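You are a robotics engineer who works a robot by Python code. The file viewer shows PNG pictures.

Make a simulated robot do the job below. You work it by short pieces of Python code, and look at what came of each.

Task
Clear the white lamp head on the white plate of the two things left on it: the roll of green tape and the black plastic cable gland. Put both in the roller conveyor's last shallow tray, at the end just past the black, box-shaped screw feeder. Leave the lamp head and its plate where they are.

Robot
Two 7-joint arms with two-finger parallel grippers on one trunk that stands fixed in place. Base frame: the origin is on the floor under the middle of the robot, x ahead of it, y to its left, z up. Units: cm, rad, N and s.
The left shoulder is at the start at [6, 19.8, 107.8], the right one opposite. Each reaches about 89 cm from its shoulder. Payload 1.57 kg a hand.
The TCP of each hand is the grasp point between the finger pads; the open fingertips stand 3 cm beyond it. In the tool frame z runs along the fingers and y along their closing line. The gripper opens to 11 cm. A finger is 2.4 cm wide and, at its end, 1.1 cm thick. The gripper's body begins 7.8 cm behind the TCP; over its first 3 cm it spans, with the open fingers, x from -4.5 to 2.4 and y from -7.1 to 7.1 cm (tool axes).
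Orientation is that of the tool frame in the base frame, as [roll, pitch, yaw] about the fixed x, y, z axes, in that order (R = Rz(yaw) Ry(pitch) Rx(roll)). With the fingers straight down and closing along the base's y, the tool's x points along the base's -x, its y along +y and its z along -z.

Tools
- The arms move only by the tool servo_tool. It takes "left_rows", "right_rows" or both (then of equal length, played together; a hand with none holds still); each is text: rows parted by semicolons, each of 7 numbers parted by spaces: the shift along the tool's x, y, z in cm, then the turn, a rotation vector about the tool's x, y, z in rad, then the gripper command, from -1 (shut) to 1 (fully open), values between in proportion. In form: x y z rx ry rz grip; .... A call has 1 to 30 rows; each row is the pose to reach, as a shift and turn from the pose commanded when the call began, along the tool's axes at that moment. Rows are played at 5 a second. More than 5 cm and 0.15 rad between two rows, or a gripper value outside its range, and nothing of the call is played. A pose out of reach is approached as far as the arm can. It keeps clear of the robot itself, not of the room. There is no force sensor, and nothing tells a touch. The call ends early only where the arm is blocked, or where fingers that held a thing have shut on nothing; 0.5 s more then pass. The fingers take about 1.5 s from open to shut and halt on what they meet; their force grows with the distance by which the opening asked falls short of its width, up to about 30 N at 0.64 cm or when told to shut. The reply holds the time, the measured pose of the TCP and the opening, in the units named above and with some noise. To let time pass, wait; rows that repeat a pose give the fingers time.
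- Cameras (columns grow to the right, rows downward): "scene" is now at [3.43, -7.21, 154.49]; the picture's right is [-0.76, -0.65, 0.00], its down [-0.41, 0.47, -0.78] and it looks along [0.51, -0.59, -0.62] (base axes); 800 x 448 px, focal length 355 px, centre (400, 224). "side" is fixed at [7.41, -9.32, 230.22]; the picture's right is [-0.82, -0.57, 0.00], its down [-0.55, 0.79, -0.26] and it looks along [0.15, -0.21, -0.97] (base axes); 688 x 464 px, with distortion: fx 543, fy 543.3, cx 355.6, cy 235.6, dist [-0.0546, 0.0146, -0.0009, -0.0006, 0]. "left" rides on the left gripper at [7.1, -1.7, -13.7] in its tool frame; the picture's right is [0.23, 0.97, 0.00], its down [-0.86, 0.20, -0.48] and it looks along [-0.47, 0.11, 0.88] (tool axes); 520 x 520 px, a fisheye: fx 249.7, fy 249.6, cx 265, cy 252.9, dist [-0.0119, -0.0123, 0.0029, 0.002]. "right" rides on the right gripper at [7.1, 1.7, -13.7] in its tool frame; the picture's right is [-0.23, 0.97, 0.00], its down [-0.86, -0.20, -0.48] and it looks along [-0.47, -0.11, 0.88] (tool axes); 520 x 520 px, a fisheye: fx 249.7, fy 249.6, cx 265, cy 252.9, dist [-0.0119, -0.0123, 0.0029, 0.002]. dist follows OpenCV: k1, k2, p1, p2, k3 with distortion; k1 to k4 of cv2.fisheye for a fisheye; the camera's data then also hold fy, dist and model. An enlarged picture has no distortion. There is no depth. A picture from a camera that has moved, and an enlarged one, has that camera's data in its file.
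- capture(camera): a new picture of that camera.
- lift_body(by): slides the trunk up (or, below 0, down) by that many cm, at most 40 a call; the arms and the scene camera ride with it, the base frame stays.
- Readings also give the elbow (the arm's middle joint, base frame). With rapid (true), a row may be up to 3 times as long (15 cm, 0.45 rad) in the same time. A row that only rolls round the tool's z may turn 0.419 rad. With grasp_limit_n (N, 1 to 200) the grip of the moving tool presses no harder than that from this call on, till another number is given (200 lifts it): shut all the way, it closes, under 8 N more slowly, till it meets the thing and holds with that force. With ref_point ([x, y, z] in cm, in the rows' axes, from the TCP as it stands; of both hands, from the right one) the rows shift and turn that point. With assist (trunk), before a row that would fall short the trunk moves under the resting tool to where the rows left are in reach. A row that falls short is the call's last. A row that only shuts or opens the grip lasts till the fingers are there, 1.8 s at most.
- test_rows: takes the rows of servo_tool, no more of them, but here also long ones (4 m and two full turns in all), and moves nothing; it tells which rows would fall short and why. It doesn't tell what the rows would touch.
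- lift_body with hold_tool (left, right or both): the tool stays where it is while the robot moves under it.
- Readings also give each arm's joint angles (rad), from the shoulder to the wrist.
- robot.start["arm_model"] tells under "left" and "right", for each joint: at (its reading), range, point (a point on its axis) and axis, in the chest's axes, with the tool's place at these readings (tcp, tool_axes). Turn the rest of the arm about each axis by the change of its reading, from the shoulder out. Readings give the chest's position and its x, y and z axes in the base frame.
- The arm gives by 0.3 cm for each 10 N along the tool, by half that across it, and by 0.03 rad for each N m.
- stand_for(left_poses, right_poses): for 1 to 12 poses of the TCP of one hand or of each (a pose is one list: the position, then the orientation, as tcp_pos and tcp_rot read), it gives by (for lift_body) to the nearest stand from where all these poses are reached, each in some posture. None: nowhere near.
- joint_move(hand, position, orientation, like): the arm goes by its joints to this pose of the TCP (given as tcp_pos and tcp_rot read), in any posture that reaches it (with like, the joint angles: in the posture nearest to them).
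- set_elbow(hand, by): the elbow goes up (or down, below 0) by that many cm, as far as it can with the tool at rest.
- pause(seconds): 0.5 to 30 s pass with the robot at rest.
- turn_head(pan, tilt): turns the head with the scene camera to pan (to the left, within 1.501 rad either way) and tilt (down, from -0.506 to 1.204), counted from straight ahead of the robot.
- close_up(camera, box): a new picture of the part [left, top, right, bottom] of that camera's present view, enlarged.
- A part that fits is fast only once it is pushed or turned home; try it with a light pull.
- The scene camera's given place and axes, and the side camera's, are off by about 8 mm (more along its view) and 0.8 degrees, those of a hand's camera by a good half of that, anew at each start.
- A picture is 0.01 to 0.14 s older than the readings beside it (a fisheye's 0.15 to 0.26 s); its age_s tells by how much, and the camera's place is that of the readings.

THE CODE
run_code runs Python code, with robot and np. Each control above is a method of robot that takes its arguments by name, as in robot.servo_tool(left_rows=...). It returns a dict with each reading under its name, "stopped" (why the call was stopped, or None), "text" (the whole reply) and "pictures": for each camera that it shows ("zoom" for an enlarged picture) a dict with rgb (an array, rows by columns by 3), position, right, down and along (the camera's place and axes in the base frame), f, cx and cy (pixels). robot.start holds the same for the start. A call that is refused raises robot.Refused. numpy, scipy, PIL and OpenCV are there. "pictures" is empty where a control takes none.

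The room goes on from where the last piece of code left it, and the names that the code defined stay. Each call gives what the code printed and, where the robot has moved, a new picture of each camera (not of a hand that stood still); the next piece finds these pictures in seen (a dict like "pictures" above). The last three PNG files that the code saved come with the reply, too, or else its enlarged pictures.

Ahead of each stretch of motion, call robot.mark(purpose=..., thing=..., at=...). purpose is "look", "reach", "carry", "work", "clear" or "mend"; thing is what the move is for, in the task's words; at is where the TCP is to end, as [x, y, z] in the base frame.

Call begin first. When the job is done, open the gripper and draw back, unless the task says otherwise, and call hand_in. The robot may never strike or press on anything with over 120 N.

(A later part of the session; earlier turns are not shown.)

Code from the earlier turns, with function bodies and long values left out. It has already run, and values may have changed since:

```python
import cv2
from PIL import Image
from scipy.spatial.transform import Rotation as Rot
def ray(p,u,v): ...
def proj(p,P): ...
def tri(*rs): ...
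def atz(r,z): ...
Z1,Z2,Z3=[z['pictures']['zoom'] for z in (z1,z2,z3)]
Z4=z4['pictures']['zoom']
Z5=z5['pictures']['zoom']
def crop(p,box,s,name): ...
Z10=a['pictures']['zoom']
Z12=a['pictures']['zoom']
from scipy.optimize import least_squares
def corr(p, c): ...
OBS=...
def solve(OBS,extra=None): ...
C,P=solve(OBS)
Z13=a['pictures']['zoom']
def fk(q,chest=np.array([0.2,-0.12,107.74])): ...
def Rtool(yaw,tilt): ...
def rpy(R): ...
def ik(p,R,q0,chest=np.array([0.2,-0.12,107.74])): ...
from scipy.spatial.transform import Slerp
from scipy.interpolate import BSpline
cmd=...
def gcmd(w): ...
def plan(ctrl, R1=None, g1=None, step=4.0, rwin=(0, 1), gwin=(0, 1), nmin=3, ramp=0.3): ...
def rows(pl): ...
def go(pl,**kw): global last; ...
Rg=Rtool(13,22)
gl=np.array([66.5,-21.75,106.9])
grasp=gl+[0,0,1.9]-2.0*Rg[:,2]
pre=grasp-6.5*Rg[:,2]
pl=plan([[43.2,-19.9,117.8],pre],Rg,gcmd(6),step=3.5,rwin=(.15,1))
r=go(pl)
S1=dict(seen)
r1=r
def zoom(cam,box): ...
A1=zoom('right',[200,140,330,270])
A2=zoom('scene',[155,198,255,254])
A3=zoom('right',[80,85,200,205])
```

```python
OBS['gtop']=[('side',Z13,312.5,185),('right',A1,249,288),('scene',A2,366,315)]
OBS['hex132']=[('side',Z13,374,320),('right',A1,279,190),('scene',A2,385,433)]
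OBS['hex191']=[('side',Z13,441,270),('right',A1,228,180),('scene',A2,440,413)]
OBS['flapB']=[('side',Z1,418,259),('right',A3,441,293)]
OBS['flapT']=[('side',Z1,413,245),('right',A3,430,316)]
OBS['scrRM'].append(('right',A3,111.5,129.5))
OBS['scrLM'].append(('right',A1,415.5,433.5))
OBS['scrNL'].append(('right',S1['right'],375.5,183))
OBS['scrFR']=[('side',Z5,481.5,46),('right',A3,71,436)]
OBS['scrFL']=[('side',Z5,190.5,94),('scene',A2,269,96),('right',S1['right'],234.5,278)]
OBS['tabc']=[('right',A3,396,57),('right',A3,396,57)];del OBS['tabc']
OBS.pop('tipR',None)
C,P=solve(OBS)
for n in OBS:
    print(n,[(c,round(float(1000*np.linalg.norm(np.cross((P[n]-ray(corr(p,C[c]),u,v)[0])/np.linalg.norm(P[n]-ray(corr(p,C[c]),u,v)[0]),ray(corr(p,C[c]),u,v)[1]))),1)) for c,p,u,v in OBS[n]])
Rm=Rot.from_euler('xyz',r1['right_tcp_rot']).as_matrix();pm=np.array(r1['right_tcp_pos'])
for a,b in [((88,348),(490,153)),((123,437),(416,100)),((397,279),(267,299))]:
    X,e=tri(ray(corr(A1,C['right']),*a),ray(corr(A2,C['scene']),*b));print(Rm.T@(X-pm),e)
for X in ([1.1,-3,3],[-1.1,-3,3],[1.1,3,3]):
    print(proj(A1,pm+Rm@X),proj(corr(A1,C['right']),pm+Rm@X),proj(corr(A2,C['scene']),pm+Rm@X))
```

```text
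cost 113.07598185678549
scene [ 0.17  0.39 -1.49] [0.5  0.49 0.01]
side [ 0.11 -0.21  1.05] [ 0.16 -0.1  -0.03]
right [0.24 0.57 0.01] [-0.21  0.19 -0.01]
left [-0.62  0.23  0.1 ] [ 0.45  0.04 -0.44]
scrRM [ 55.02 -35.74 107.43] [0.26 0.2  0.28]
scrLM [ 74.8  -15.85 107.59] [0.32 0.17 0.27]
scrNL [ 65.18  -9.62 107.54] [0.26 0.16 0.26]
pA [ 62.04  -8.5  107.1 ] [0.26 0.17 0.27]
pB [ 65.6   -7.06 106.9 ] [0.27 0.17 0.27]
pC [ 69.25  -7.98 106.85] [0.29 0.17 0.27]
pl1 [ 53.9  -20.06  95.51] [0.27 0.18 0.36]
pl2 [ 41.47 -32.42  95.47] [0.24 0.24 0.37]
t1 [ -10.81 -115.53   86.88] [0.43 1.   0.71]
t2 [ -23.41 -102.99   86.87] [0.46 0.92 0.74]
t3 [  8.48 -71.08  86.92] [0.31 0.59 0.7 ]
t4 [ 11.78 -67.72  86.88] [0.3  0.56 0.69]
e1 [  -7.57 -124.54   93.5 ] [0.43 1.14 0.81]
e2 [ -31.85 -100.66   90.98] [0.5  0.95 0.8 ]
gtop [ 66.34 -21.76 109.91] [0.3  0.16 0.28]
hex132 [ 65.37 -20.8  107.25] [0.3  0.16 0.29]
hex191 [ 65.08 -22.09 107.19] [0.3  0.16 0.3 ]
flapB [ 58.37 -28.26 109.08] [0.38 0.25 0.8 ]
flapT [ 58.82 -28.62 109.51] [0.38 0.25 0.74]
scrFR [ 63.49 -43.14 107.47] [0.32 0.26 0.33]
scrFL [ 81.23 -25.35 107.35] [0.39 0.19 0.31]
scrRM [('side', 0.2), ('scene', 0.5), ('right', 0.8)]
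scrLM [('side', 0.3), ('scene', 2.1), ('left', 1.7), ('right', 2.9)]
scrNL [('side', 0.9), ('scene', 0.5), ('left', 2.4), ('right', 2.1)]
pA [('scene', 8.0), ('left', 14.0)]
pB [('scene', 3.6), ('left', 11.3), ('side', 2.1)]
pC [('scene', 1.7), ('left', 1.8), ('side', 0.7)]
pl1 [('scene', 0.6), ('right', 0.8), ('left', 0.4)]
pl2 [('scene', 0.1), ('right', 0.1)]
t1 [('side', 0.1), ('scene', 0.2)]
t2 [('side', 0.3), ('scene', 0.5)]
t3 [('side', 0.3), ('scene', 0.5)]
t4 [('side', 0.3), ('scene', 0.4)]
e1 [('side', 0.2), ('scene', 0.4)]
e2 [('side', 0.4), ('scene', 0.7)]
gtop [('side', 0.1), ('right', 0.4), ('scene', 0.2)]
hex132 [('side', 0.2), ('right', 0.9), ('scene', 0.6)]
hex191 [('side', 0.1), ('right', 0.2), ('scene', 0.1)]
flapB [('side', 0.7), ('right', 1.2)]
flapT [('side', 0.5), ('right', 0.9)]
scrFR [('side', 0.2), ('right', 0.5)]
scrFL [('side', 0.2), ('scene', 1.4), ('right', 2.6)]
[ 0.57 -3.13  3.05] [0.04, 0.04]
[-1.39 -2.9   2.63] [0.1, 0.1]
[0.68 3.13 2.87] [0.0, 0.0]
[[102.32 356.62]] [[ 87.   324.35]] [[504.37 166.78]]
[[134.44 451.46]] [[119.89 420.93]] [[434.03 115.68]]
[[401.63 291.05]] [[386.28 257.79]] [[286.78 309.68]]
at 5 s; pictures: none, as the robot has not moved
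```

```python
for k in ('pA','pB','flapB','flapT'): OBS.pop(k,None)
OBS['f1']=[('right',A1,88,348),('scene',A2,490,153)]
OBS['f3']=[('right',A1,397,279),('scene',A2,267,299)]
def ex(C,P):
    a=Rm.T@(P['f1']-pm);b=Rm.T@(P['f3']-pm)
    return list(((a+b)/2-[1.0,0,2.95])/.12)
C,P=solve(OBS,ex)
for a,b in [((88,348),(490,153)),((123,437),(416,100)),((397,279),(267,299))]:
    X,e=tri(ray(corr(A1,C['right']),*a),ray(corr(A2,C['scene']),*b));print(Rm.T@(X-pm),e)
# tape: fit the cardboard core's outer circle in side and hand views
def core_edge(p):
    im=p['rgb'].astype(int);g=((im[...,1]-im[...,0]>12)&(im[...,1]-im[...,2]>10)).astype(np.uint8)
    g=cv2.morphologyEx(g,cv2.MORPH_CLOSE,np.ones((5,5)))
    cs,h=cv2.findContours(g,cv2.RETR_CCOMP,cv2.CHAIN_APPROX_NONE)
    cs=sorted(cs,key=cv2.contourArea)[::-1]
    return cs[1][:,0].astype(float),cs[0][:,0].astype(float)
def fit_tape(views):
    E=[]
    for p in views:
        e,_=core_edge(p);E+=[ray(p,*uv) for uv in e[::6]]
    f=lambda x:[np.linalg.norm(atz(r,x[2])[:2]-x[:2])-x[3] for r in E]
    s=least_squares(f,[61.5,-31,109,2],loss='soft_l1',f_scale=.05);return s.x,np.std(s.fun)
tp,e=fit_tape([corr(Z1,C['side']),corr(A3,C['right'])]);print(tp,e)
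for z in (108.5,109,109.5):
  print(z,[cv2.minEnclosingCircle(np.array([atz(ray(p,*uv),z)[:2] for uv in core_edge(p)[0][::4]],np.float32)) for p in (corr(Z1,C['side']),corr(A3,C['right']))])
```

```text
cost 18.15311978954248
scene [ 0.23 -0.17 -1.26] [-0.05  0.51 -0.05]
side [-0.04 -0.18  1.19] [ 0.17  0.05 -0.13]
right [0.24 0.35 0.02] [-0.15  0.06 -0.02]
left [-0.34 -0.06  0.29] [ 0.08 -0.1  -0.31]
scrRM [ 54.85 -35.78 107.28] [0.18 0.15 0.22]
scrLM [ 74.67 -15.9  107.36] [0.22 0.12 0.2 ]
scrNL [ 65.08  -9.67 107.3 ] [0.17 0.12 0.19]
pC [ 69.18  -8.04 106.58] [0.2  0.13 0.2 ]
pl1 [ 53.84 -20.09  95.15] [0.2  0.13 0.29]
pl2 [ 41.2  -32.32  95.58] [0.17 0.21 0.34]
t1 [ -11.03 -116.32   86.12] [0.4  0.93 0.7 ]
t2 [ -23.72 -103.76   86.13] [0.44 0.87 0.73]
t3 [  8.36 -71.58  86.19] [0.28 0.55 0.68]
t4 [ 11.68 -68.19  86.14] [0.27 0.51 0.68]
e1 [  -7.76 -125.64   92.52] [0.4  1.09 0.8 ]
e2 [ -32.13 -101.26   90.5 ] [0.48 0.9  0.79]
gtop [ 66.12 -21.81 109.81] [0.21 0.11 0.22]
hex132 [ 65.15 -20.86 107.16] [0.2  0.11 0.22]
hex191 [ 64.86 -22.14 107.09] [0.2  0.11 0.23]
scrFR [ 63.34 -43.23 107.27] [0.23 0.21 0.28]
scrFL [ 81.09 -25.42 107.09] [0.29 0.13 0.25]
f1 [ 64.3  -25.32 113.63] [0.18 0.1  0.18]
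f3 [ 62.73 -19.31 113.78] [0.16 0.1  0.16]
[ 0.87 -3.07  2.95] [0.02, 0.02]
[-1.04 -2.82  2.48] [0.09, 0.09]
[0.96 3.12 2.77] [0.01, 0.01]
[ 61.17 -30.99 108.91   2.06] 0.03629375348464471
108.5 [((61.413455963134766, -31.045135498046875), 2.0714948177337646), ((61.35728454589844, -31.176679611206055), 2.131047487258911)]
109 [((61.19087600708008, -30.956600189208984), 2.062904119491577), ((61.0976676940918, -30.961345672607422), 2.0734994411468506)]
109.5 [((60.968284606933594, -30.86806869506836), 2.0543248653411865), ((60.838069915771484, -30.745948791503906), 2.015944480895996)]
at 5 s; pictures: none, as the robot has not moved
```

```python
gl=np.array([66.12,-21.81,107.0])
grasp=gl+[0,0,1.85]-2.1*Rg[:,2]
off=np.array([0.1,-0.08,-0.04])
robot.mark(purpose='reach',thing='black plastic cable gland',at=[float(x) for x in grasp])
pl=plan([grasp+off],Rg,gcmd(4.6),step=1.6)
pl.append((pl[-1][0],Rg,-1))
r2=go(pl,grasp_limit_n=15)
B1=zoom('right',[200,180,330,310]);B2=zoom('scene',[155,208,255,264])
```

```text
stopped None t 8.4 pos [65.36, -21.98, 110.84] err [-0.09  0.09  0.08] rot err deg [-0.19  0.19  0.1 ] open 0.08
 q [-0.709, 0.639, -1.016, 1.237, 0.36, 1.117, -0.478] elbow [23.47, -18.16, 133.4] chest [0.15, 0.02, 107.8]
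at 8 s; pictures: scene, right, side, 025_zoom.png, 026_zoom.png
```

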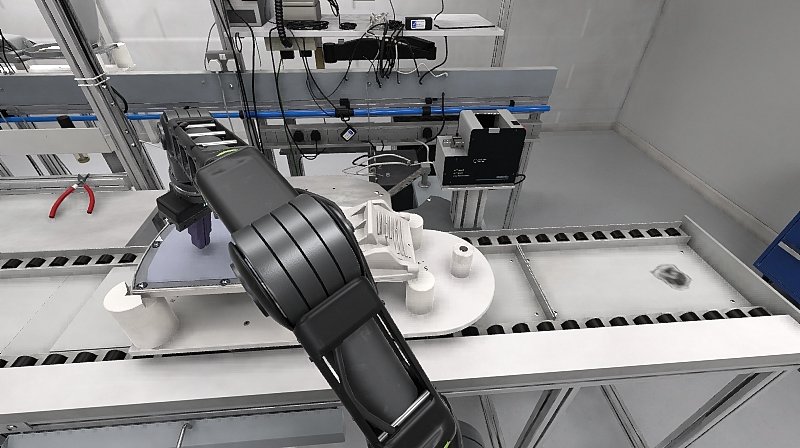

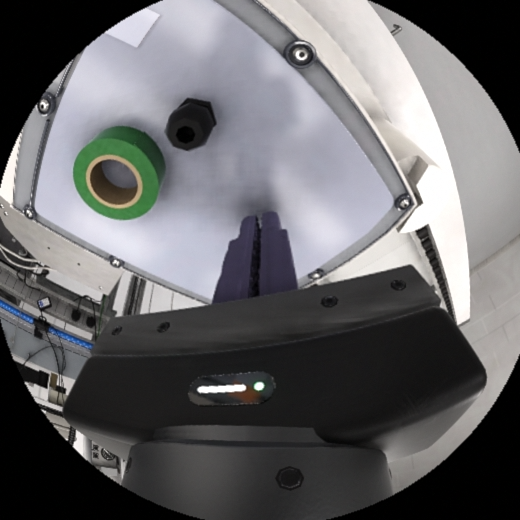

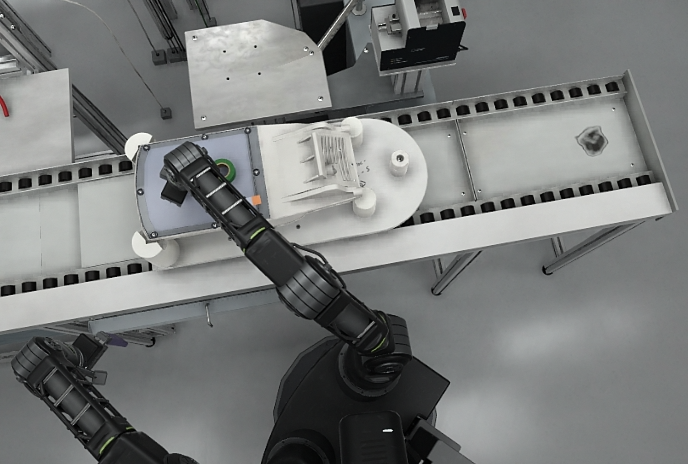

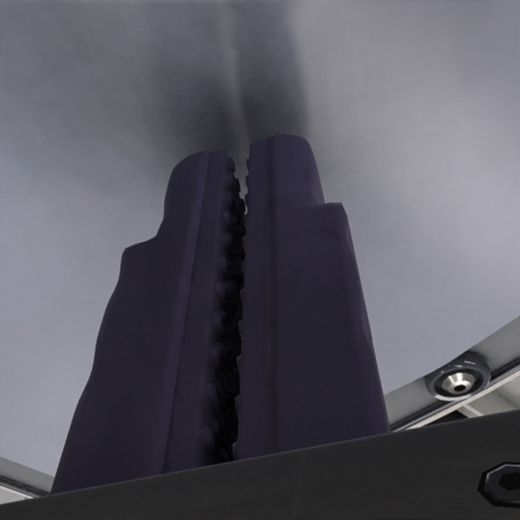

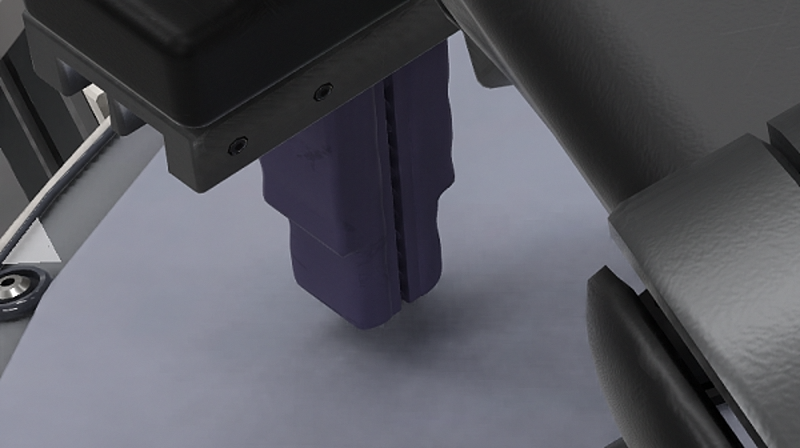

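```python
print(r2['text']);print(len(pl));
S2=dict(seen)
B3=zoom('right',[150,85,230,165]);B4=zoom('right',[60,110,180,230]);B5=zoom('side',[150,135,270,225]);B6=zoom('right',[270,25,330,85])
def gam(p,name,g=.5): Image.fromarray((255*(p['rgb']/255.)**g).astype(np.uint8)).save(name)
gam(B3,'b3.png');gam(B5,'b5.png',1);gam(A2,'a2.png')
for n in ('scrRM','scrLM','scrNL','scrFR'): print(n,proj(corr(S2['right'],C['right']),P[n]))
print(proj(corr(B1,C['right']),[P['scrLM'],P['gtop'],gl]),proj(corr(B2,C['scene']),[P['scrLM'],P['gtop'],gl]))
print(cv2.minEnclosingCircle(np.array([atz(ray(corr(B4,C['right']),*uv),108.91)[:2] for uv in core_edge(B4)[0][::4]],np.float32)))
```

```text
t: 8.4
left_tcp_pos: [54.87, 19.95, 108.48]
left_tcp_rot: [3.14, -0.002, 3.141]
left_opening: 11.0
left_joint angles: [-0.581, 0.473, -0.581, 1.349, -0.098, 1.407, 0.066]
left_elbow: [21.26, 21.56, 134.65]
right_tcp_pos: [65.36, -21.98, 110.84]
right_tcp_rot: [-3.139, 0.38, -2.912]
right_opening: 0.08
right_joint angles: [-0.709, 0.639, -1.016, 1.237, 0.36, 1.117, -0.478]
right_elbow: [23.47, -18.16, 133.4]
right joints allow a turn about the tool's z of: [3.665, -2.793]
trunk travel left (down, up): [-52.6, 6.4]
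chest position: [0.15, 0.02, 107.8]
chest axes: [[1.0, 0.0, -0.002], [0.0, 1.0, 0.0], [0.002, 0.0, 1.0]]
head pan, tilt: [-0.86, 0.672]
7
scrRM [[ 41.96 109.55]]
scrLM [[316.09 278.18]]
scrNL [[403.31 206.12]]
scrFR [[ 28.36 217.28]]
[[456.83 390.54]
 [245.84 253.58]
 [235.   148.61]] [[  6.4  281.05]
 [366.63 236.7 ]
 [405.04 321.64]]
((60.89186477661133, -30.917781829833984), 2.069546699523926)
at 8 s; pictures: b3.png, b5.png, a2.png
```

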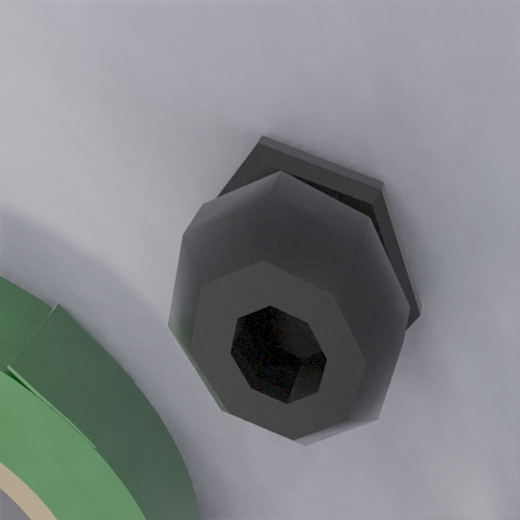

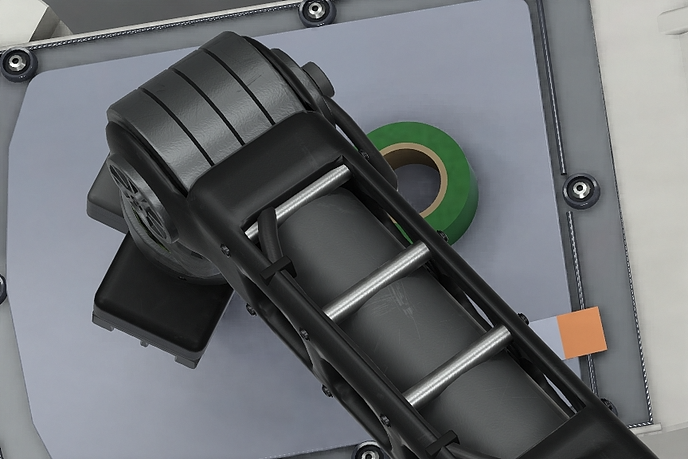

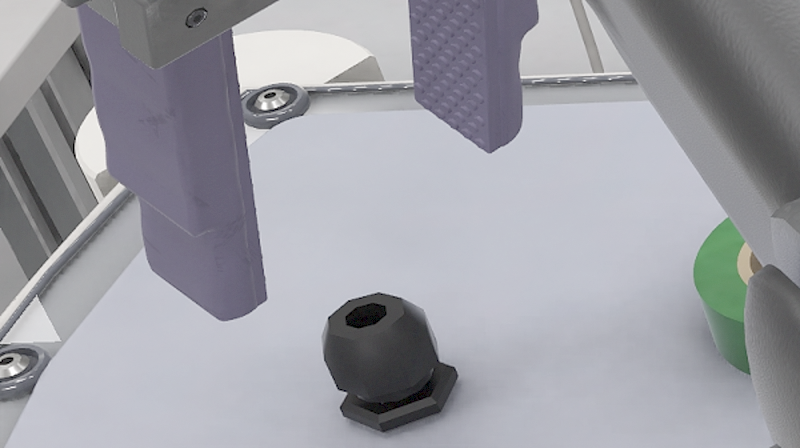

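```python
B7=zoom('right',[375,175,435,235]);B8=zoom('right',[20,80,70,130])
Image.fromarray(np.hstack([B6['rgb'],B7['rgb'],B8['rgb']])).save('b678.png')
gam(B4,'b4.png',1)
print(atz(ray(corr(B3,C['right']),278.5,354.5),109.8))
```

```text
[ 58.15 -25.49 109.8 ]
at 8 s; pictures: b678.png, b4.png
```

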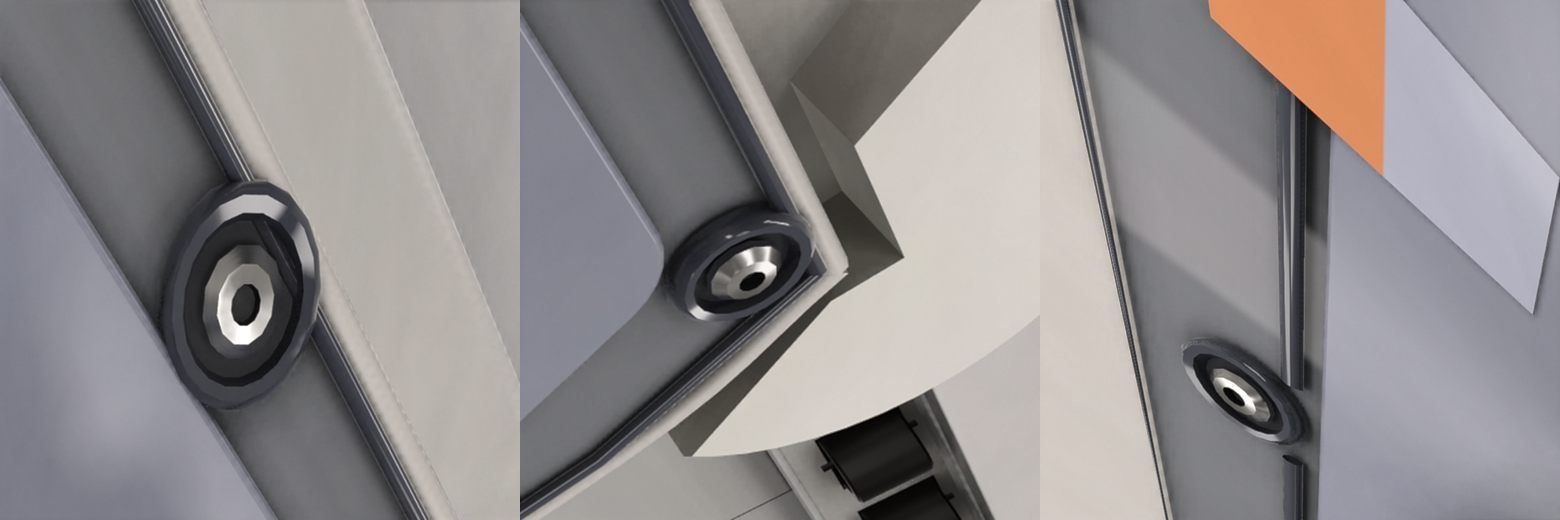

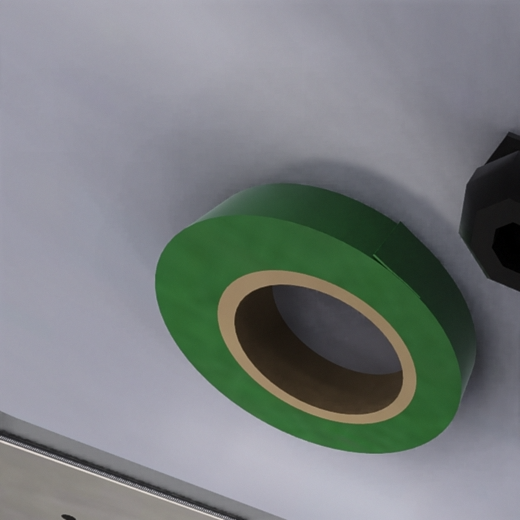

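```python
Rm2=Rot.from_euler('xyz',r2['right_tcp_rot']).as_matrix();pm2=np.array(r2['right_tcp_pos'])
print('tip near edge pred',proj(corr(B2,C['scene']),pm2+Rm2@[.92,0,2.88]),proj(corr(B1,C['right']),pm2+Rm2@[.92,0,2.88]))
for p in (A1,A3,S1['right'],B1,B3,B4,B6,B7,B8,S2['right'],A2,B2,Z4): print(p['position'],np.round(p['along']*100,2))
obs=[(B7,752-520,281,'scrNL'),(B8,1235-1040,396,'scrRM'),(B1,460,385,'scrLM'),(S2['right'],30.5,213,'scrFR')]
def f(x):
    r=[]
    for p,u,v,n in obs:
        o,d=ray(corr(corr(p,C['right']),x),u,v);w=P[n]-o;r+=list(np.cross(w,d)/.03)
    return np.r_[r,x[:3]/.3,x[3:]/.01]
s=least_squares(f,np.zeros(6));c2=s.x;print(s.cost,c2[:3],np.degrees(c2[3:]))
print('cam shift',corr(corr(B1,C['right']),c2)['position']-corr(B1,C['right'])['position'])
X,e=tri(ray(corr(corr(B1,C['right']),c2),239,147),ray(corr(B2,C['scene']),407,306));print('tip',X,e,pm2+Rm2@[.92,0,2.88])
print('gland in tool',Rm2.T@(P['gtop']-pm2),Rm2.T@(gl-pm2))
print('gland now',atz(ray(corr(corr(B3,C['right']),c2),278.5,354.5),109.8))
# overlay
a=A2['rgb'][80:].astype(float);b=B2['rgb'][:-80].astype(float)
Image.fromarray((255*((a+b)/510)**.6).astype(np.uint8)).resize((1600,736)).save('ov.png')
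```

```text
tip near edge pred [[409.84 304.21]] [[231.04 155.91]]
[ 51.51 -23.42 126.74] [ 76.68   6.46 -63.87]
[ 51.51 -23.42 126.74] [ 76.68   6.46 -63.87]
[ 51.51 -23.42 126.74] [ 76.68   6.46 -63.87]
[ 53.45 -22.95 120.86] [ 76.37   6.65 -64.2 ]
[ 53.45 -22.95 120.86] [ 76.37   6.65 -64.2 ]
[ 53.45 -22.95 120.86] [ 76.37   6.65 -64.2 ]
[ 53.45 -22.95 120.86] [ 76.37   6.65 -64.2 ]
[ 53.45 -22.95 120.86] [ 76.37   6.65 -64.2 ]
[ 53.45 -22.95 120.86] [ 76.37   6.65 -64.2 ]
[ 53.45 -22.95 120.86] [ 76.37   6.65 -64.2 ]
[  3.48  -7.19 154.46] [ 50.93 -59.37 -62.3 ]
[  3.49  -7.19 154.52] [ 50.93 -59.37 -62.3 ]
[  3.43  -7.21 154.49] [ 50.96 -59.36 -62.29]
7.163977185677873 [0.33 0.01 0.14] [-0.52 -0.97 -0.75]
cam shift [ 0.11  0.34 -0.05]
tip [ 65.53 -21.82 107.89] [0.04, 0.04] [ 65.57 -21.94 107.82]
gland in tool [-0.34 -0.    1.25] [0.7  0.   3.85]
gland now [ 58.37 -25.42 109.8 ]
at 8 s; pictures: ov.png
```

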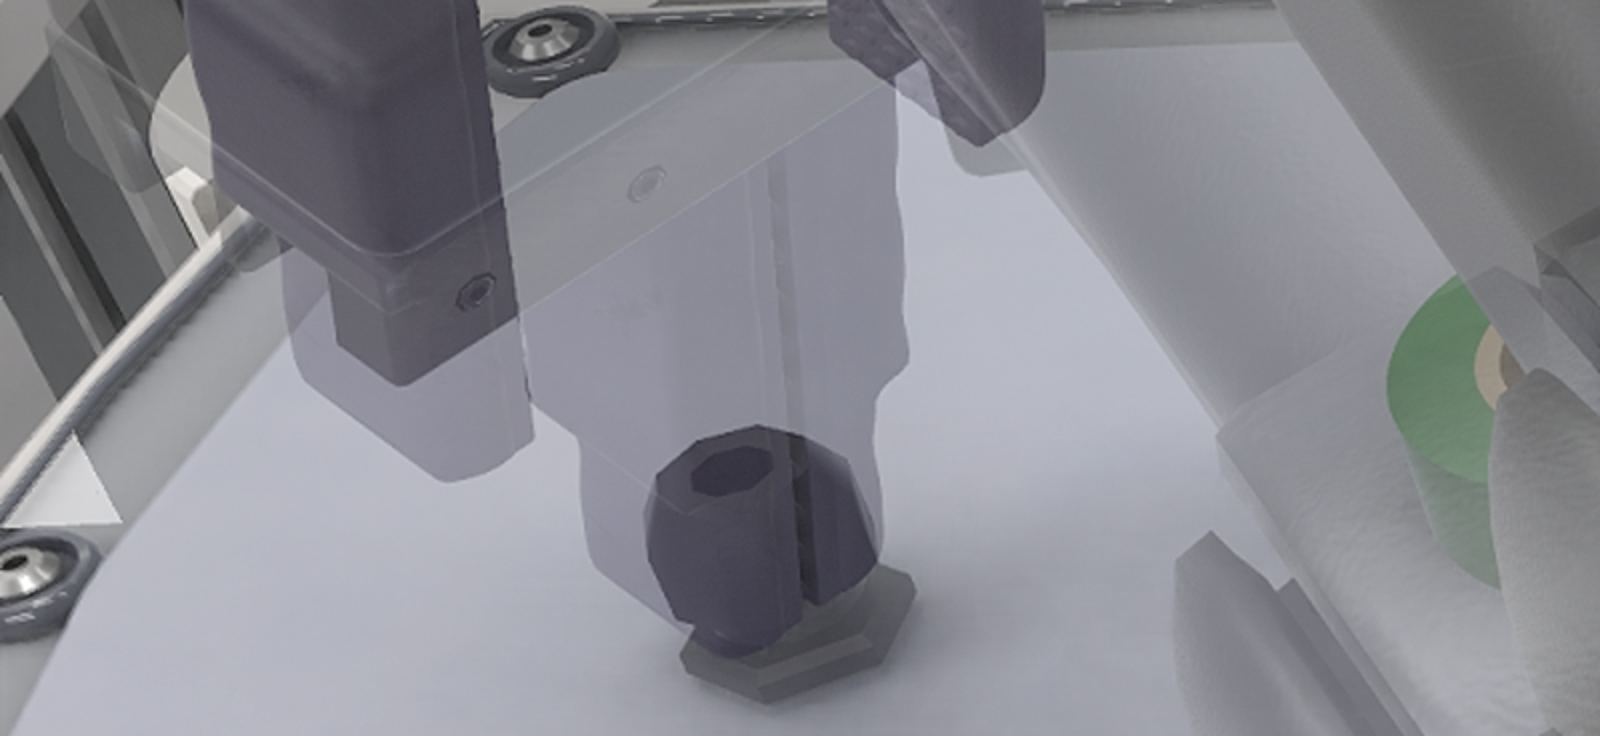

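```python
def RC(p): return corr(corr(p,C['right']),c2)
print('tab',tri(ray(RC(B8),493,314),ray(corr(A3,C['right']),396,57)))
print('tab2',tri(ray(RC(B8),343,175),ray(corr(B5,C['side']),556,317),ray(corr(S1['right'],C['right']),150,54)))
print('flap bottom',tri(ray(RC(B4),400,222),ray(corr(A3,C['right']),441,293),ray(corr(Z1,C['side']),418,259)))
print('flap top',tri(ray(RC(B4),373,254),ray(corr(A3,C['right']),428,317),ray(corr(Z1,C['side']),412,245)))
# profile of the gland at its first place
def ringfit(obs,c,n,x0):
    def f(x):
        V=np.array([[c[0]+x[0]*np.cos(x[2]+2*np.pi*k/n),c[1]+x[0]*np.sin(x[2]+2*np.pi*k/n),x[1]] for k in range(n)])
        r=[]
        for p,u,v in obs:
            o,d=ray(p,u,v);e=np.cross(V-o,d);r+=list(e[np.argmin(np.linalg.norm(e,axis=1))])
        return r
    best=min((least_squares(f,[x0[0],x0[1],a]) for a in np.linspace(0,2*np.pi/n,6)),key=lambda s:s.cost)
    return best.x[:2],np.degrees(best.x[2])%(360/n),best.cost
zc=corr(Z13,C['side']);ac=corr(A1,C['right']);sc=corr(A2,C['scene'])
print('low',ringfit([(zc,421,207),(zc,404,265),(zc,350,293),(zc,287,276)],P['gtop'],8,[1.3,108]))
print('up',ringfit([(zc,245,209),(zc,262,155),(zc,318,125),(zc,376,137)],P['gtop'],8,[1.2,109.2]))
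print('hex',ringfit([(zc,374,320),(zc,441,270),(ac,279,190),(ac,228,180),(sc,385,433),(sc,440,413)],P['gtop'],6,[1.3,107]))
b=RC(B3);gn=atz(ray(b,278.5,354.5),109.81);print('now',gn)
print('low',ringfit([(b,280,171),(b,369,215),(b,409,311),(b,202,204)],gn,8,[1.3,108]))
print('up',ringfit([(b,168,325),(b,222,412),(b,305,445),(b,378,420)],gn,8,[1.2,109.2]))
print('hex',ringfit([(b,263,135),(b,383,182),(b,422,309)],gn,6,[1.3,107]))
print('hole',ringfit([(b,270,305),(b,307,322),(b,327,359),(b,319,394),(b,289,404),(b,252,388),(b,231,353),(b,237,316)],gn,8,[.5,109.8]))
q=np.array(r2['right_joint angles'])
for name,p in [('gland',[58.3,-25.45,110.3]),('gland hi',[58.3,-25.45,115]),('tape',[61.2,-31,110.3]),('tape hi',[61.2,-31,114])]:
    for dz in (0,6):
      for tilt in (0,5,10):
        qq,e=ik(np.array(p),Rtool(-40,tilt),q,np.array([0.2,-0.12,107.74+dz]))
        print(name,dz,tilt,qq,round(e,2))
```

```text
tab (array([ 53.5 , -28.38, 106.72]), [0.04, 0.04])
tab2 (array([ 51.98, -30.07, 107.08]), [0.11, 0.04, 0.11])
flap bottom (array([ 58.77, -28.61, 107.47]), [0.08, 0.1, 0.13])
flap top (array([ 58.9 , -28.8 , 108.83]), [0.07, 0.08, 0.1])
low (array([  1.26, 108.31]), np.float64(43.455422759447146), np.float64(0.003399030566187161))
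up (array([  1.25, 109.23]), np.float64(43.87301268620298), np.float64(0.0006879661429303278))
hex (array([  1.32, 107.1 ]), np.float64(14.845581105842305), np.float64(0.001880861846031095))
now [ 58.36 -25.42 109.81]
low (array([  1.25, 108.35]), np.float64(40.15082882891518), np.float64(0.0009320436819445721))
up (array([  1.24, 109.29]), np.float64(40.61368089685966), np.float64(0.00034269309872730745))
hex (array([  1.34, 107.36]), np.float64(9.890295936311572), np.float64(0.00032343042521962924))
hole (array([  0.5 , 109.83]), np.float64(40.754259003708185), np.float64(0.0010966285977120627))
gland 0 0 [-0.54  0.54 -0.73  1.23  0.    1.39  0.59] 2.17
gland 0 5 [-0.6   0.57 -0.81  1.21  0.    1.39  0.59] 0.39
gland 0 10 [-0.89  0.78 -1.35  1.29  0.36  1.35  0.38] 0.0
gland 6 0 [-0.67  0.79 -1.12  1.24  0.36  1.39  0.38] 0.0
gland 6 5 [-0.79  0.82 -1.26  1.34  0.42  1.3   0.34] 0.0
gland 6 10 [-0.89  0.82 -1.33  1.44  0.41  1.19  0.34] 0.0
gland hi 0 0 [-0.65  0.48 -0.83  1.25 -0.    1.39  0.59] 4.49
gland hi 0 5 [-0.71  0.51 -0.9   1.22 -0.    1.39  0.59] 2.71
gland hi 0 10 [-0.76  0.55 -0.97  1.2   0.    1.39  0.59] 0.92
gland hi 6 0 [-0.51  0.55 -0.71  1.23  0.    1.39  0.59] 1.55
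gland hi 6 5 [-0.73  0.69 -1.09  1.22  0.22  1.39  0.46] 0.0
gland hi 6 10 [-0.89  0.79 -1.35  1.32  0.37  1.31  0.37] 0.0
tape 0 0 [-0.37  0.58 -0.66  1.11  0.    1.39  0.5 ] 3.4
tape 0 5 [-0.41  0.61 -0.72  1.08  0.    1.39  0.5 ] 1.52
tape 0 10 [-0.62  0.76 -1.18  1.08  0.31  1.39  0.34] 0.0
tape 6 0 [-0.26  0.67 -0.57  1.07  0.    1.39  0.5 ] 0.81
tape 6 5 [-0.55  0.85 -1.19  1.13  0.43  1.37  0.28] 0.0
tape 6 10 [-0.66  0.84 -1.25  1.25  0.42  1.24  0.28] 0.0
tape hi 0 0 [-0.44  0.53 -0.72  1.12 -0.    1.39  0.5 ] 5.11
tape hi 0 5 [-0.48  0.56 -0.78  1.09 -0.    1.39  0.5 ] 3.23
tape hi 0 10 [-0.52  0.59 -0.84  1.06  0.    1.39  0.5 ] 1.35
tape hi 6 0 [-0.32  0.61 -0.62  1.09  0.    1.39  0.5 ] 2.38
tape hi 6 5 [-0.37  0.64 -0.68  1.06  0.    1.39  0.5 ] 0.5
tape hi 6 10 [-0.65  0.81 -1.25  1.15  0.39  1.34  0.3 ] 0.0
at 8 s; pictures: none, as the robot has not moved
```

```python
def sil_fit(p,ztop=108.91):
    inner,outer=core_edge(p)
    c,rr=cv2.minEnclosingCircle(np.array([atz(ray(p,*uv),ztop)[:2] for uv in inner[::4]],np.float32));c=np.array(c)
    E=[ray(p,*uv) for uv in outer[::4]]
    def f(x):
        return [min(np.linalg.norm(atz(r,z)[:2]-c) for z in np.linspace(x[1],ztop,12))-x[0] for r in E]
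    s=least_squares(f,[3.1,107],loss='cauchy',f_scale=.03);return c,s.x
for p in (corr(Z1,C['side']),corr(A3,C['right']),RC(B4)): print(sil_fit(p))
tape=np.array([61.15,-30.97,107.0])
Rt=Rtool(-30,17)
tg=tape+[0,0,1.2]-2.45*Rt[:,2]
tpre=tg-4.5*Rt[:,2];print(tg,tpre)
pl=plan([cmd['p']+[-1.5,-.3,5.5],tpre+[0,0.5,1.5],tpre],Rt,gcmd(8.8),step=3,rwin=(.2,.9),gwin=(.15,.75))
pl2=pl+[(tg,Rt,gcmd(8.8))]
print(robot.test_rows(right_rows=rows(pl2))['text'])
for p,R,g in pl: print(p,p+3*R[:,2],round((g+1)*5.5,1))
```

```text
(array([ 61.23, -30.97]), array([  3.08, 107.16]))
(array([ 61.14, -31.  ]), array([  3.08, 107.07]))
(array([ 61.18, -31.01]), array([  3.14, 107.08]))
[ 60.53 -30.61 110.54] [ 59.39 -29.95 114.85]
every row is in reach
[ 65.32 -22.1  111.22] [ 66.42 -21.85 108.44] 0.0
[ 65.04 -22.2  112.13] [ 66.13 -21.95 109.35] 0.0
[ 64.54 -22.5  113.44] [ 65.64 -22.26 110.65] 0.9
[ 63.86 -23.08 114.74] [ 64.94 -22.96 111.94] 2.6
[ 63.04 -23.99 115.72] [ 64.08 -24.   112.91] 4.3
[ 62.15 -25.19 116.23] [ 63.14 -25.32 113.4 ] 6.0
[ 61.29 -26.51 116.3 ] [ 62.21 -26.76 113.45] 7.7
[ 60.46 -27.85 116.17] [ 61.3  -28.2  113.32] 8.8
[ 59.77 -29.04 115.81] [ 60.53 -29.48 112.94] 8.8
[ 59.44 -29.74 115.26] [ 60.2  -30.17 112.39] 8.8
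[ 59.39 -29.95 114.85] [ 60.15 -30.39 111.98] 8.8
at 8 s; pictures: scene, side
```

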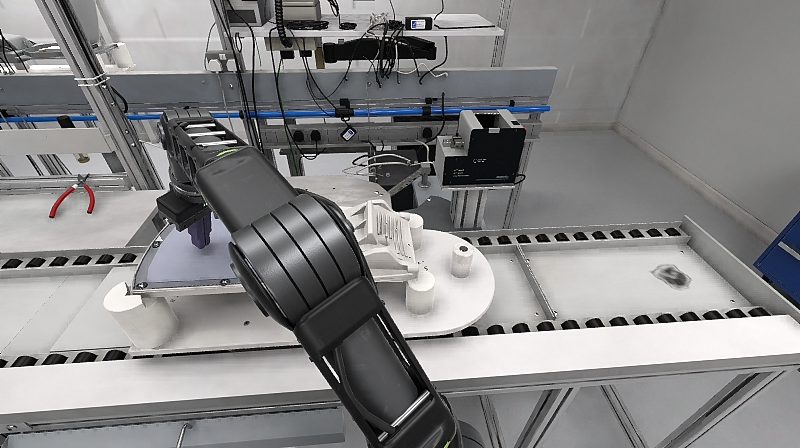

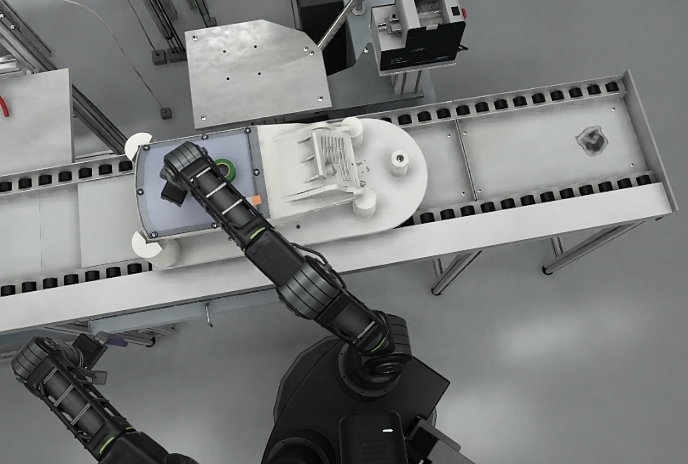

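```python
tape=np.array([61.13,-30.99,107.05]);tg=tape+[0,0,1.2]-2.45*Rt[:,2]
robot.mark(purpose='reach',thing='roll of green tape',at=[float(x) for x in tg])
pl=plan([cmd['p']+[-1.5,-.3,5.3],tg-5.8*Rt[:,2],tg-2.5*Rt[:,2]+off,tg+off],Rt,gcmd(8.8),step=1.7,rwin=(.15,.68),gwin=(.05,.5),ramp=.25)
print(len(pl))
r3=go(pl)
C1=zoom('right',[130,130,400,400]);C2=zoom('side',[150,135,270,225])
```

```text
13
stopped None t 11.5 pos [60.51, -30.62, 110.75] err [-0.1   0.09  0.2 ] rot err deg [-0.01  0.05  0.11] open 8.82
 q [-0.829, 0.679, -1.299, 1.323, 0.274, 1.173, 0.169] elbow [22.06, -16.07, 134.0] chest [0.14, 0.02, 107.84]
at 11 s; pictures: scene, right, side, 037_zoom.png, 038_zoom.png
```

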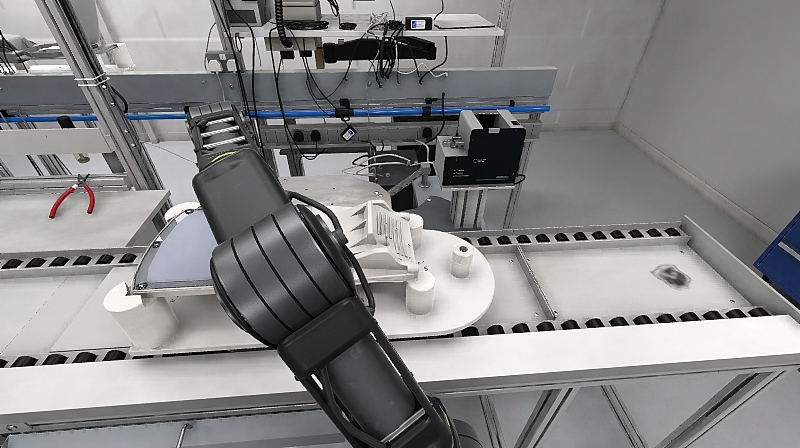

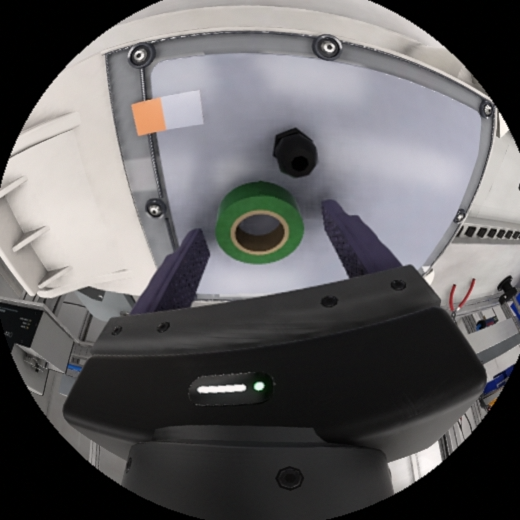

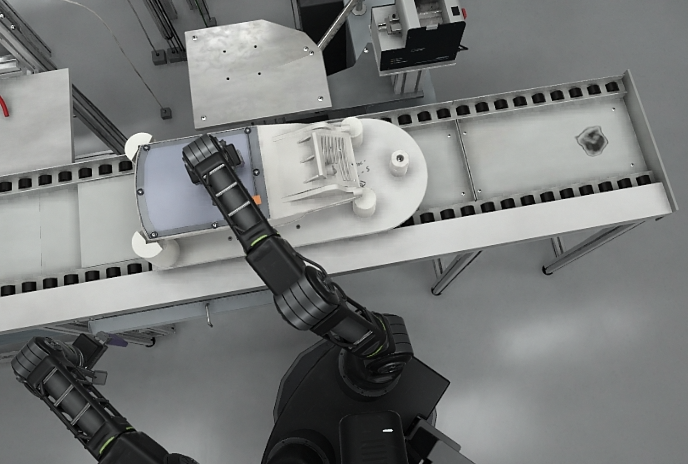

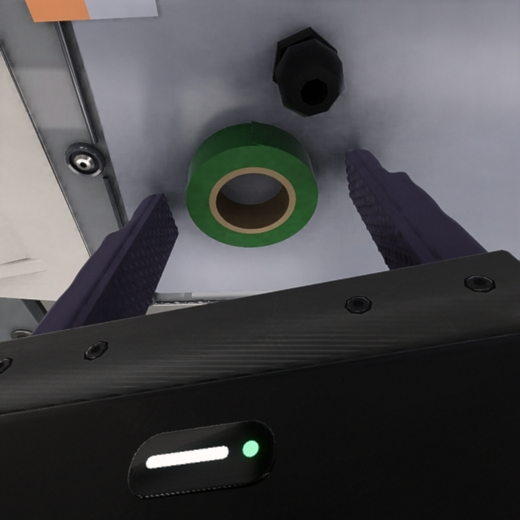

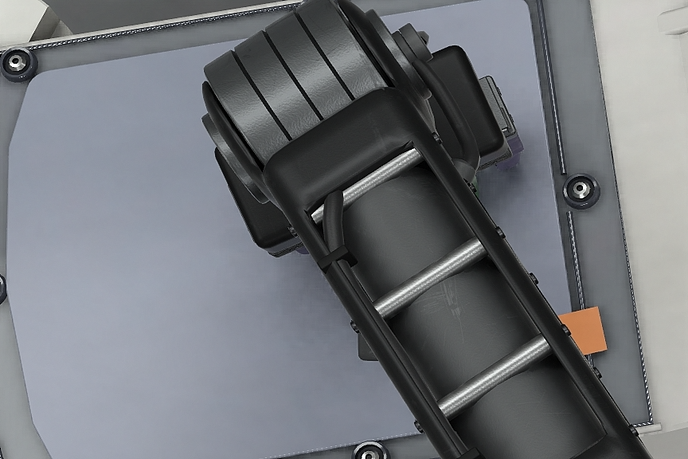

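```python
S3=dict(seen)
C3=zoom('right',[205,165,315,275]);C4=zoom('right',[260,115,335,190])
c,x=sil_fit(corr(C3,C['right']));print(c,x)
Rm3=Rot.from_euler('xyz',r3['right_tcp_rot']).as_matrix();pm3=np.array(r3['right_tcp_pos'])
d=Rm3.T@(np.r_[c,108.3]-pm3);print('tape in tool',d)
if abs(d[0])<.4 and abs(d[1])<.5:
    r4=go([(cmd['p'],cmd['R'],-1)],grasp_limit_n=15)
    C5=zoom('right',[185,145,335,295])
```

```text
[ 60.85 -30.99] [  3.06 107.07]
tape in tool [ 0.26 -0.15  2.48]
stopped None t 13.4 pos [60.53, -30.63, 110.74] err [-0.08  0.08  0.19] rot err deg [0.09 0.33 0.26] open 5.94
 q [-0.82, 0.682, -1.293, 1.314, 0.276, 1.183, 0.169] elbow [22.34, -15.96, 133.88] chest [0.15, 0.02, 107.84]
at 13 s; pictures: scene, right, side, 040_zoom.png, 041_zoom.png, 043_zoom.png
```

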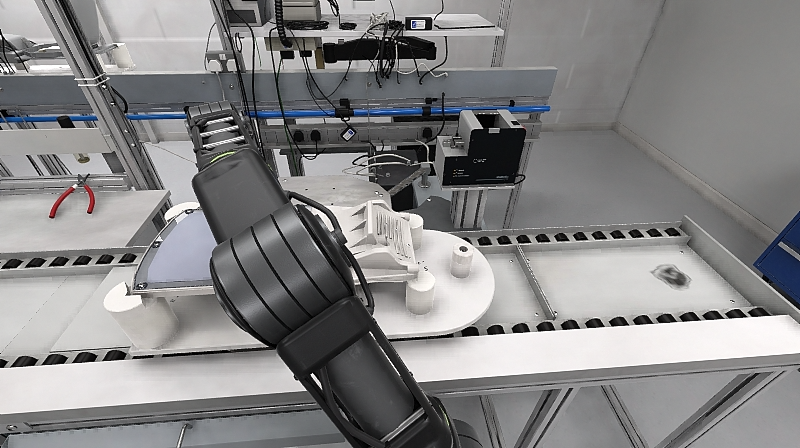

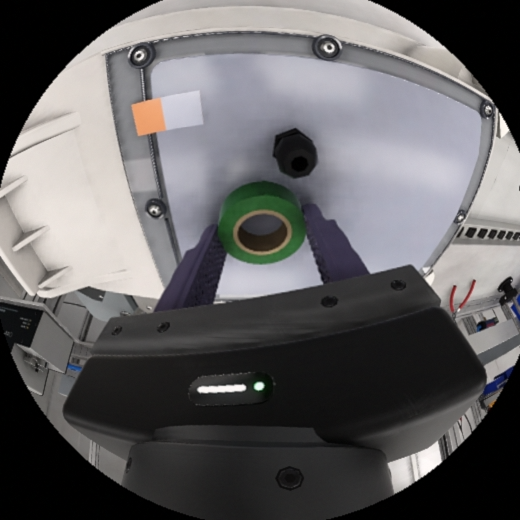

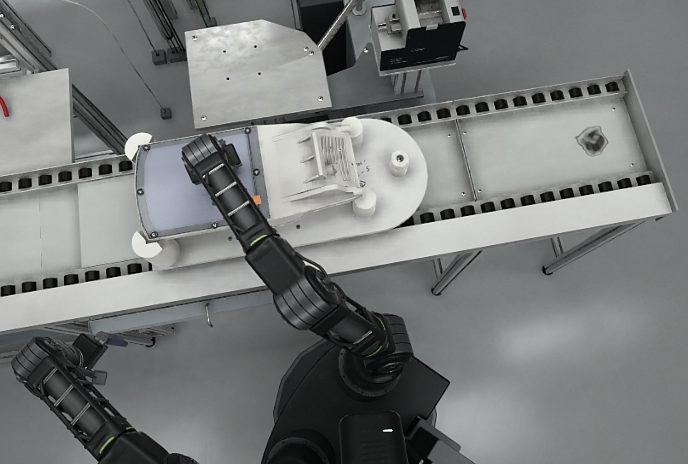

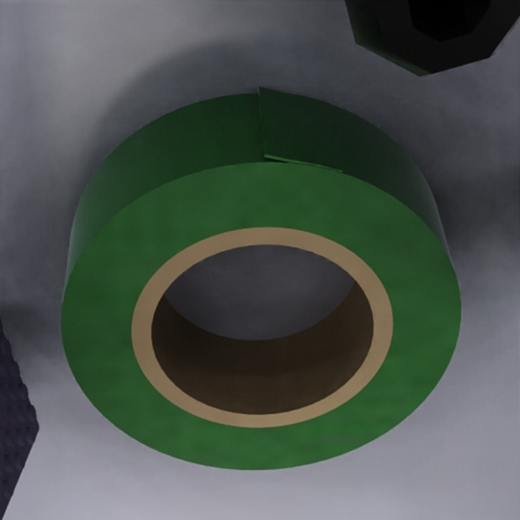

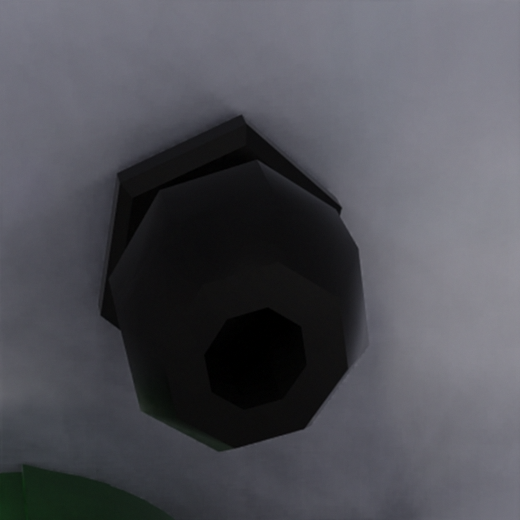

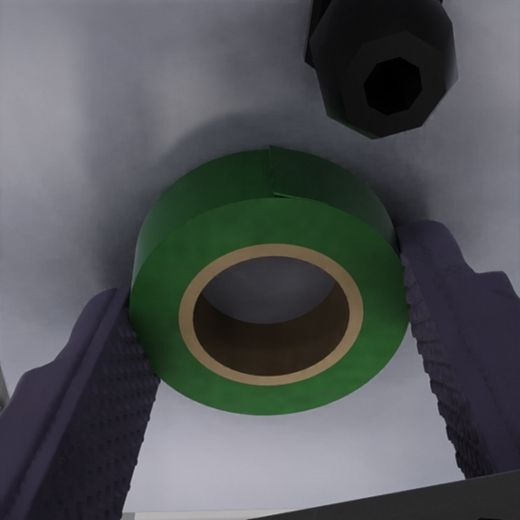

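```python
D1=zoom('scene',[330,170,530,282]);D2=zoom('side',[285,100,435,200])
```

```text
at 13 s; pictures: 045_zoom.png, 046_zoom.png
```

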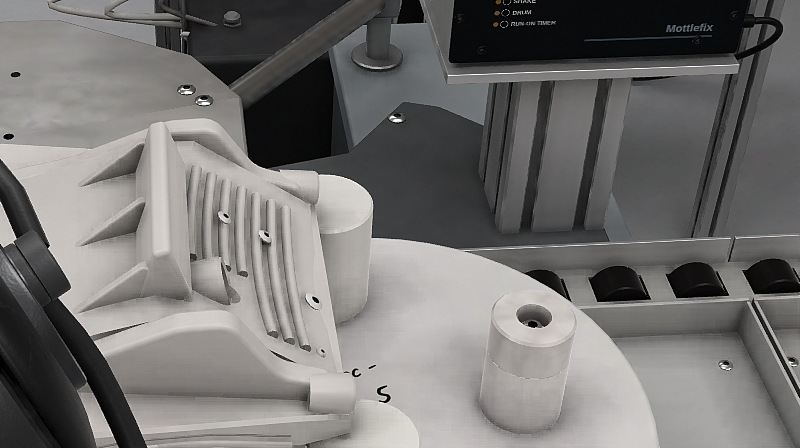

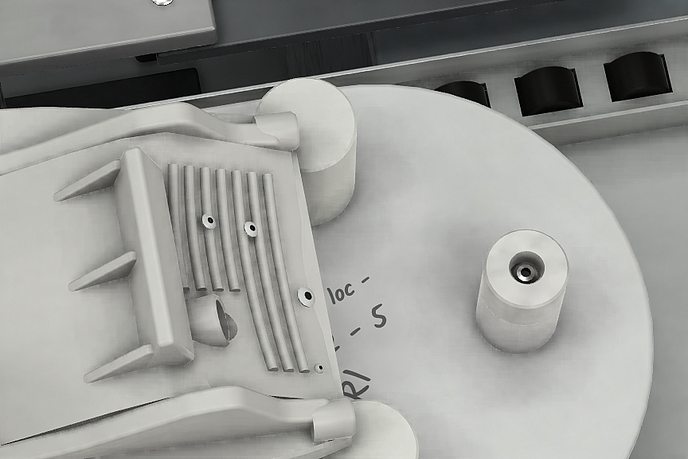

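```python
SC=lambda p:corr(p,C['scene']);SI=lambda p:corr(p,C['side']);RI=lambda p:corr(p,C['right'])
for n,a,pb,b in [('bar far',(157,126),D2,(132,152)),('bar near',(160,256),D2,(165,345)),('rib near',(215,315),D2,(225,393)),('post',(533,313),D2,(527,267)),('shelf L',(446,75),Z12,(370,141)),('shelf R',(738,65),Z12,(515,119))]:
    print(n,tri(ray(SC(D1),*a),ray(SI(pb),*b)))
Rp=Rtool(-90,17)
tape_rel=Rm3.T@(np.array([60.95,-30.9,107.07])-pm3)   # underside centre in the tool frame
place=np.array([-0.5,-89,86.0])-Rp@tape_rel;print(place)
pl=plan([cmd['p']+[-.3,0,5],[54,-40,120.5],[34,-62,120],[12,-80,116],place+[.5,.5,16],place+[0,0,6]],Rp,-1,step=4.7,rwin=(.05,.85),ramp=.17)
print(len(pl));print(robot.test_rows(right_rows=rows(pl))['text'])
for p,R,g in pl: print(p,p+R@tape_rel)
```

```text
bar far (array([ 48.03, -50.4 , 111.61]), [0.04, 0.04])
bar near (array([ 40.41, -42.77, 111.57]), [0.04, 0.04])
rib near (array([ 36.9 , -42.86, 109.8 ]), [0.1, 0.1])
post (array([ 29.41, -60.56, 102.12]), [0.08, 0.08])
shelf L (array([ 47.6 , -78.  , 101.55]), [0.0, 0.0])
shelf R (array([ 32.81, -92.59, 101.55]), [0.02, 0.02])
[ -0.48 -88.48  89.68]
25
every row is in reach
[ 60.49 -30.79 111.78] [ 60.93 -31.07 108.1 ]
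[ 59.98 -31.37 113.95] [ 60.42 -31.65 110.27]
[ 58.67 -33.16 116.48] [ 59.1  -33.45 112.8 ]
[ 56.46 -36.34 118.49] [ 56.88 -36.66 114.81]
[ 53.73 -39.85 119.52] [ 54.13 -40.19 115.84]
[ 50.8  -43.33 120.03] [ 51.18 -43.7  116.35]
[ 47.8  -46.78 120.24] [ 48.15 -47.16 116.56]
[ 44.74 -50.18 120.26] [ 45.07 -50.59 116.59]
[ 41.65 -53.55 120.17] [ 41.95 -53.97 116.49]
[ 38.48 -56.84 119.98] [ 38.76 -57.29 116.3 ]
[ 35.24 -60.06 119.71] [ 35.5  -60.52 116.03]
[ 31.94 -63.21 119.36] [ 32.16 -63.68 115.68]
[ 28.56 -66.26 118.91] [ 28.76 -66.75 115.23]
[ 25.13 -69.23 118.37] [ 25.29 -69.73 114.69]
[ 21.63 -72.12 117.73] [ 21.77 -72.62 114.06]
[ 18.13 -74.94 116.89] [ 18.24 -75.45 113.21]
[ 14.64 -77.68 115.76] [ 14.72 -78.19 112.08]
[ 11.21 -80.29 114.26] [ 11.25 -80.82 110.59]
[  7.87 -82.71 112.28] [  7.89 -83.24 108.6 ]
[  4.78 -84.81 109.66] [  4.76 -85.34 105.98]
[  2.27 -86.5  106.25] [  2.25 -87.03 102.57]
[  0.63 -87.64 102.38] [  0.61 -88.16  98.7 ]
[ -0.12 -88.18  99.14] [ -0.14 -88.7   95.46]
[ -0.4  -88.4   96.89] [ -0.42 -88.93  93.21]
[ -0.48 -88.48  95.68] [ -0.5 -89.   92. ]
at 13 s; pictures: scene, side
```

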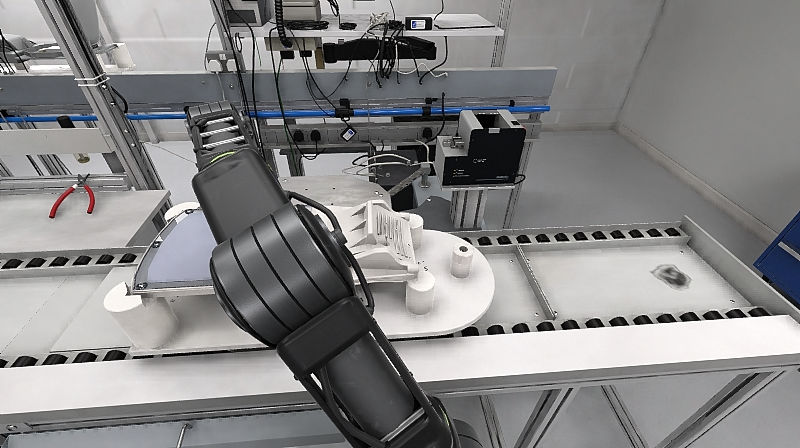

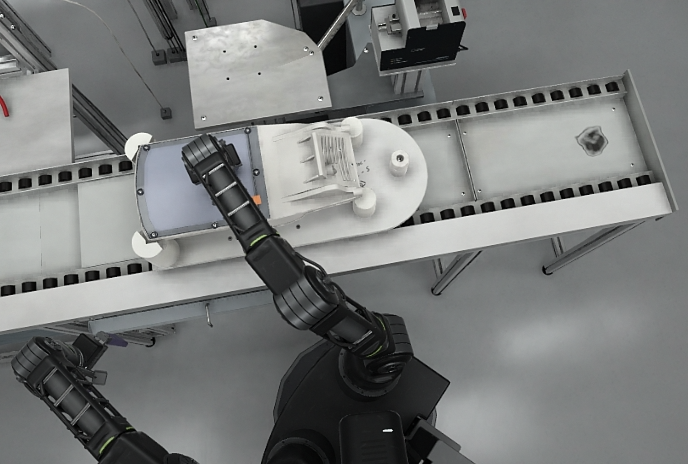

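```python
robot.mark(purpose='carry',thing='roll of green tape',at=[float(x) for x in place])
r5=go(pl)
```

```text
stopped None t 19.5 pos [-0.67, -88.33, 95.83] err [-0.19  0.15  0.15] rot err deg [ 0.33 -0.03  0.25] open 5.94
 q [-1.105, -0.773, -2.241, 0.724, -0.665, 1.182, 0.103] elbow [-2.05, -47.32, 119.58] chest [0.12, -0.08, 107.81]
at 20 s; pictures: scene, right, side
```

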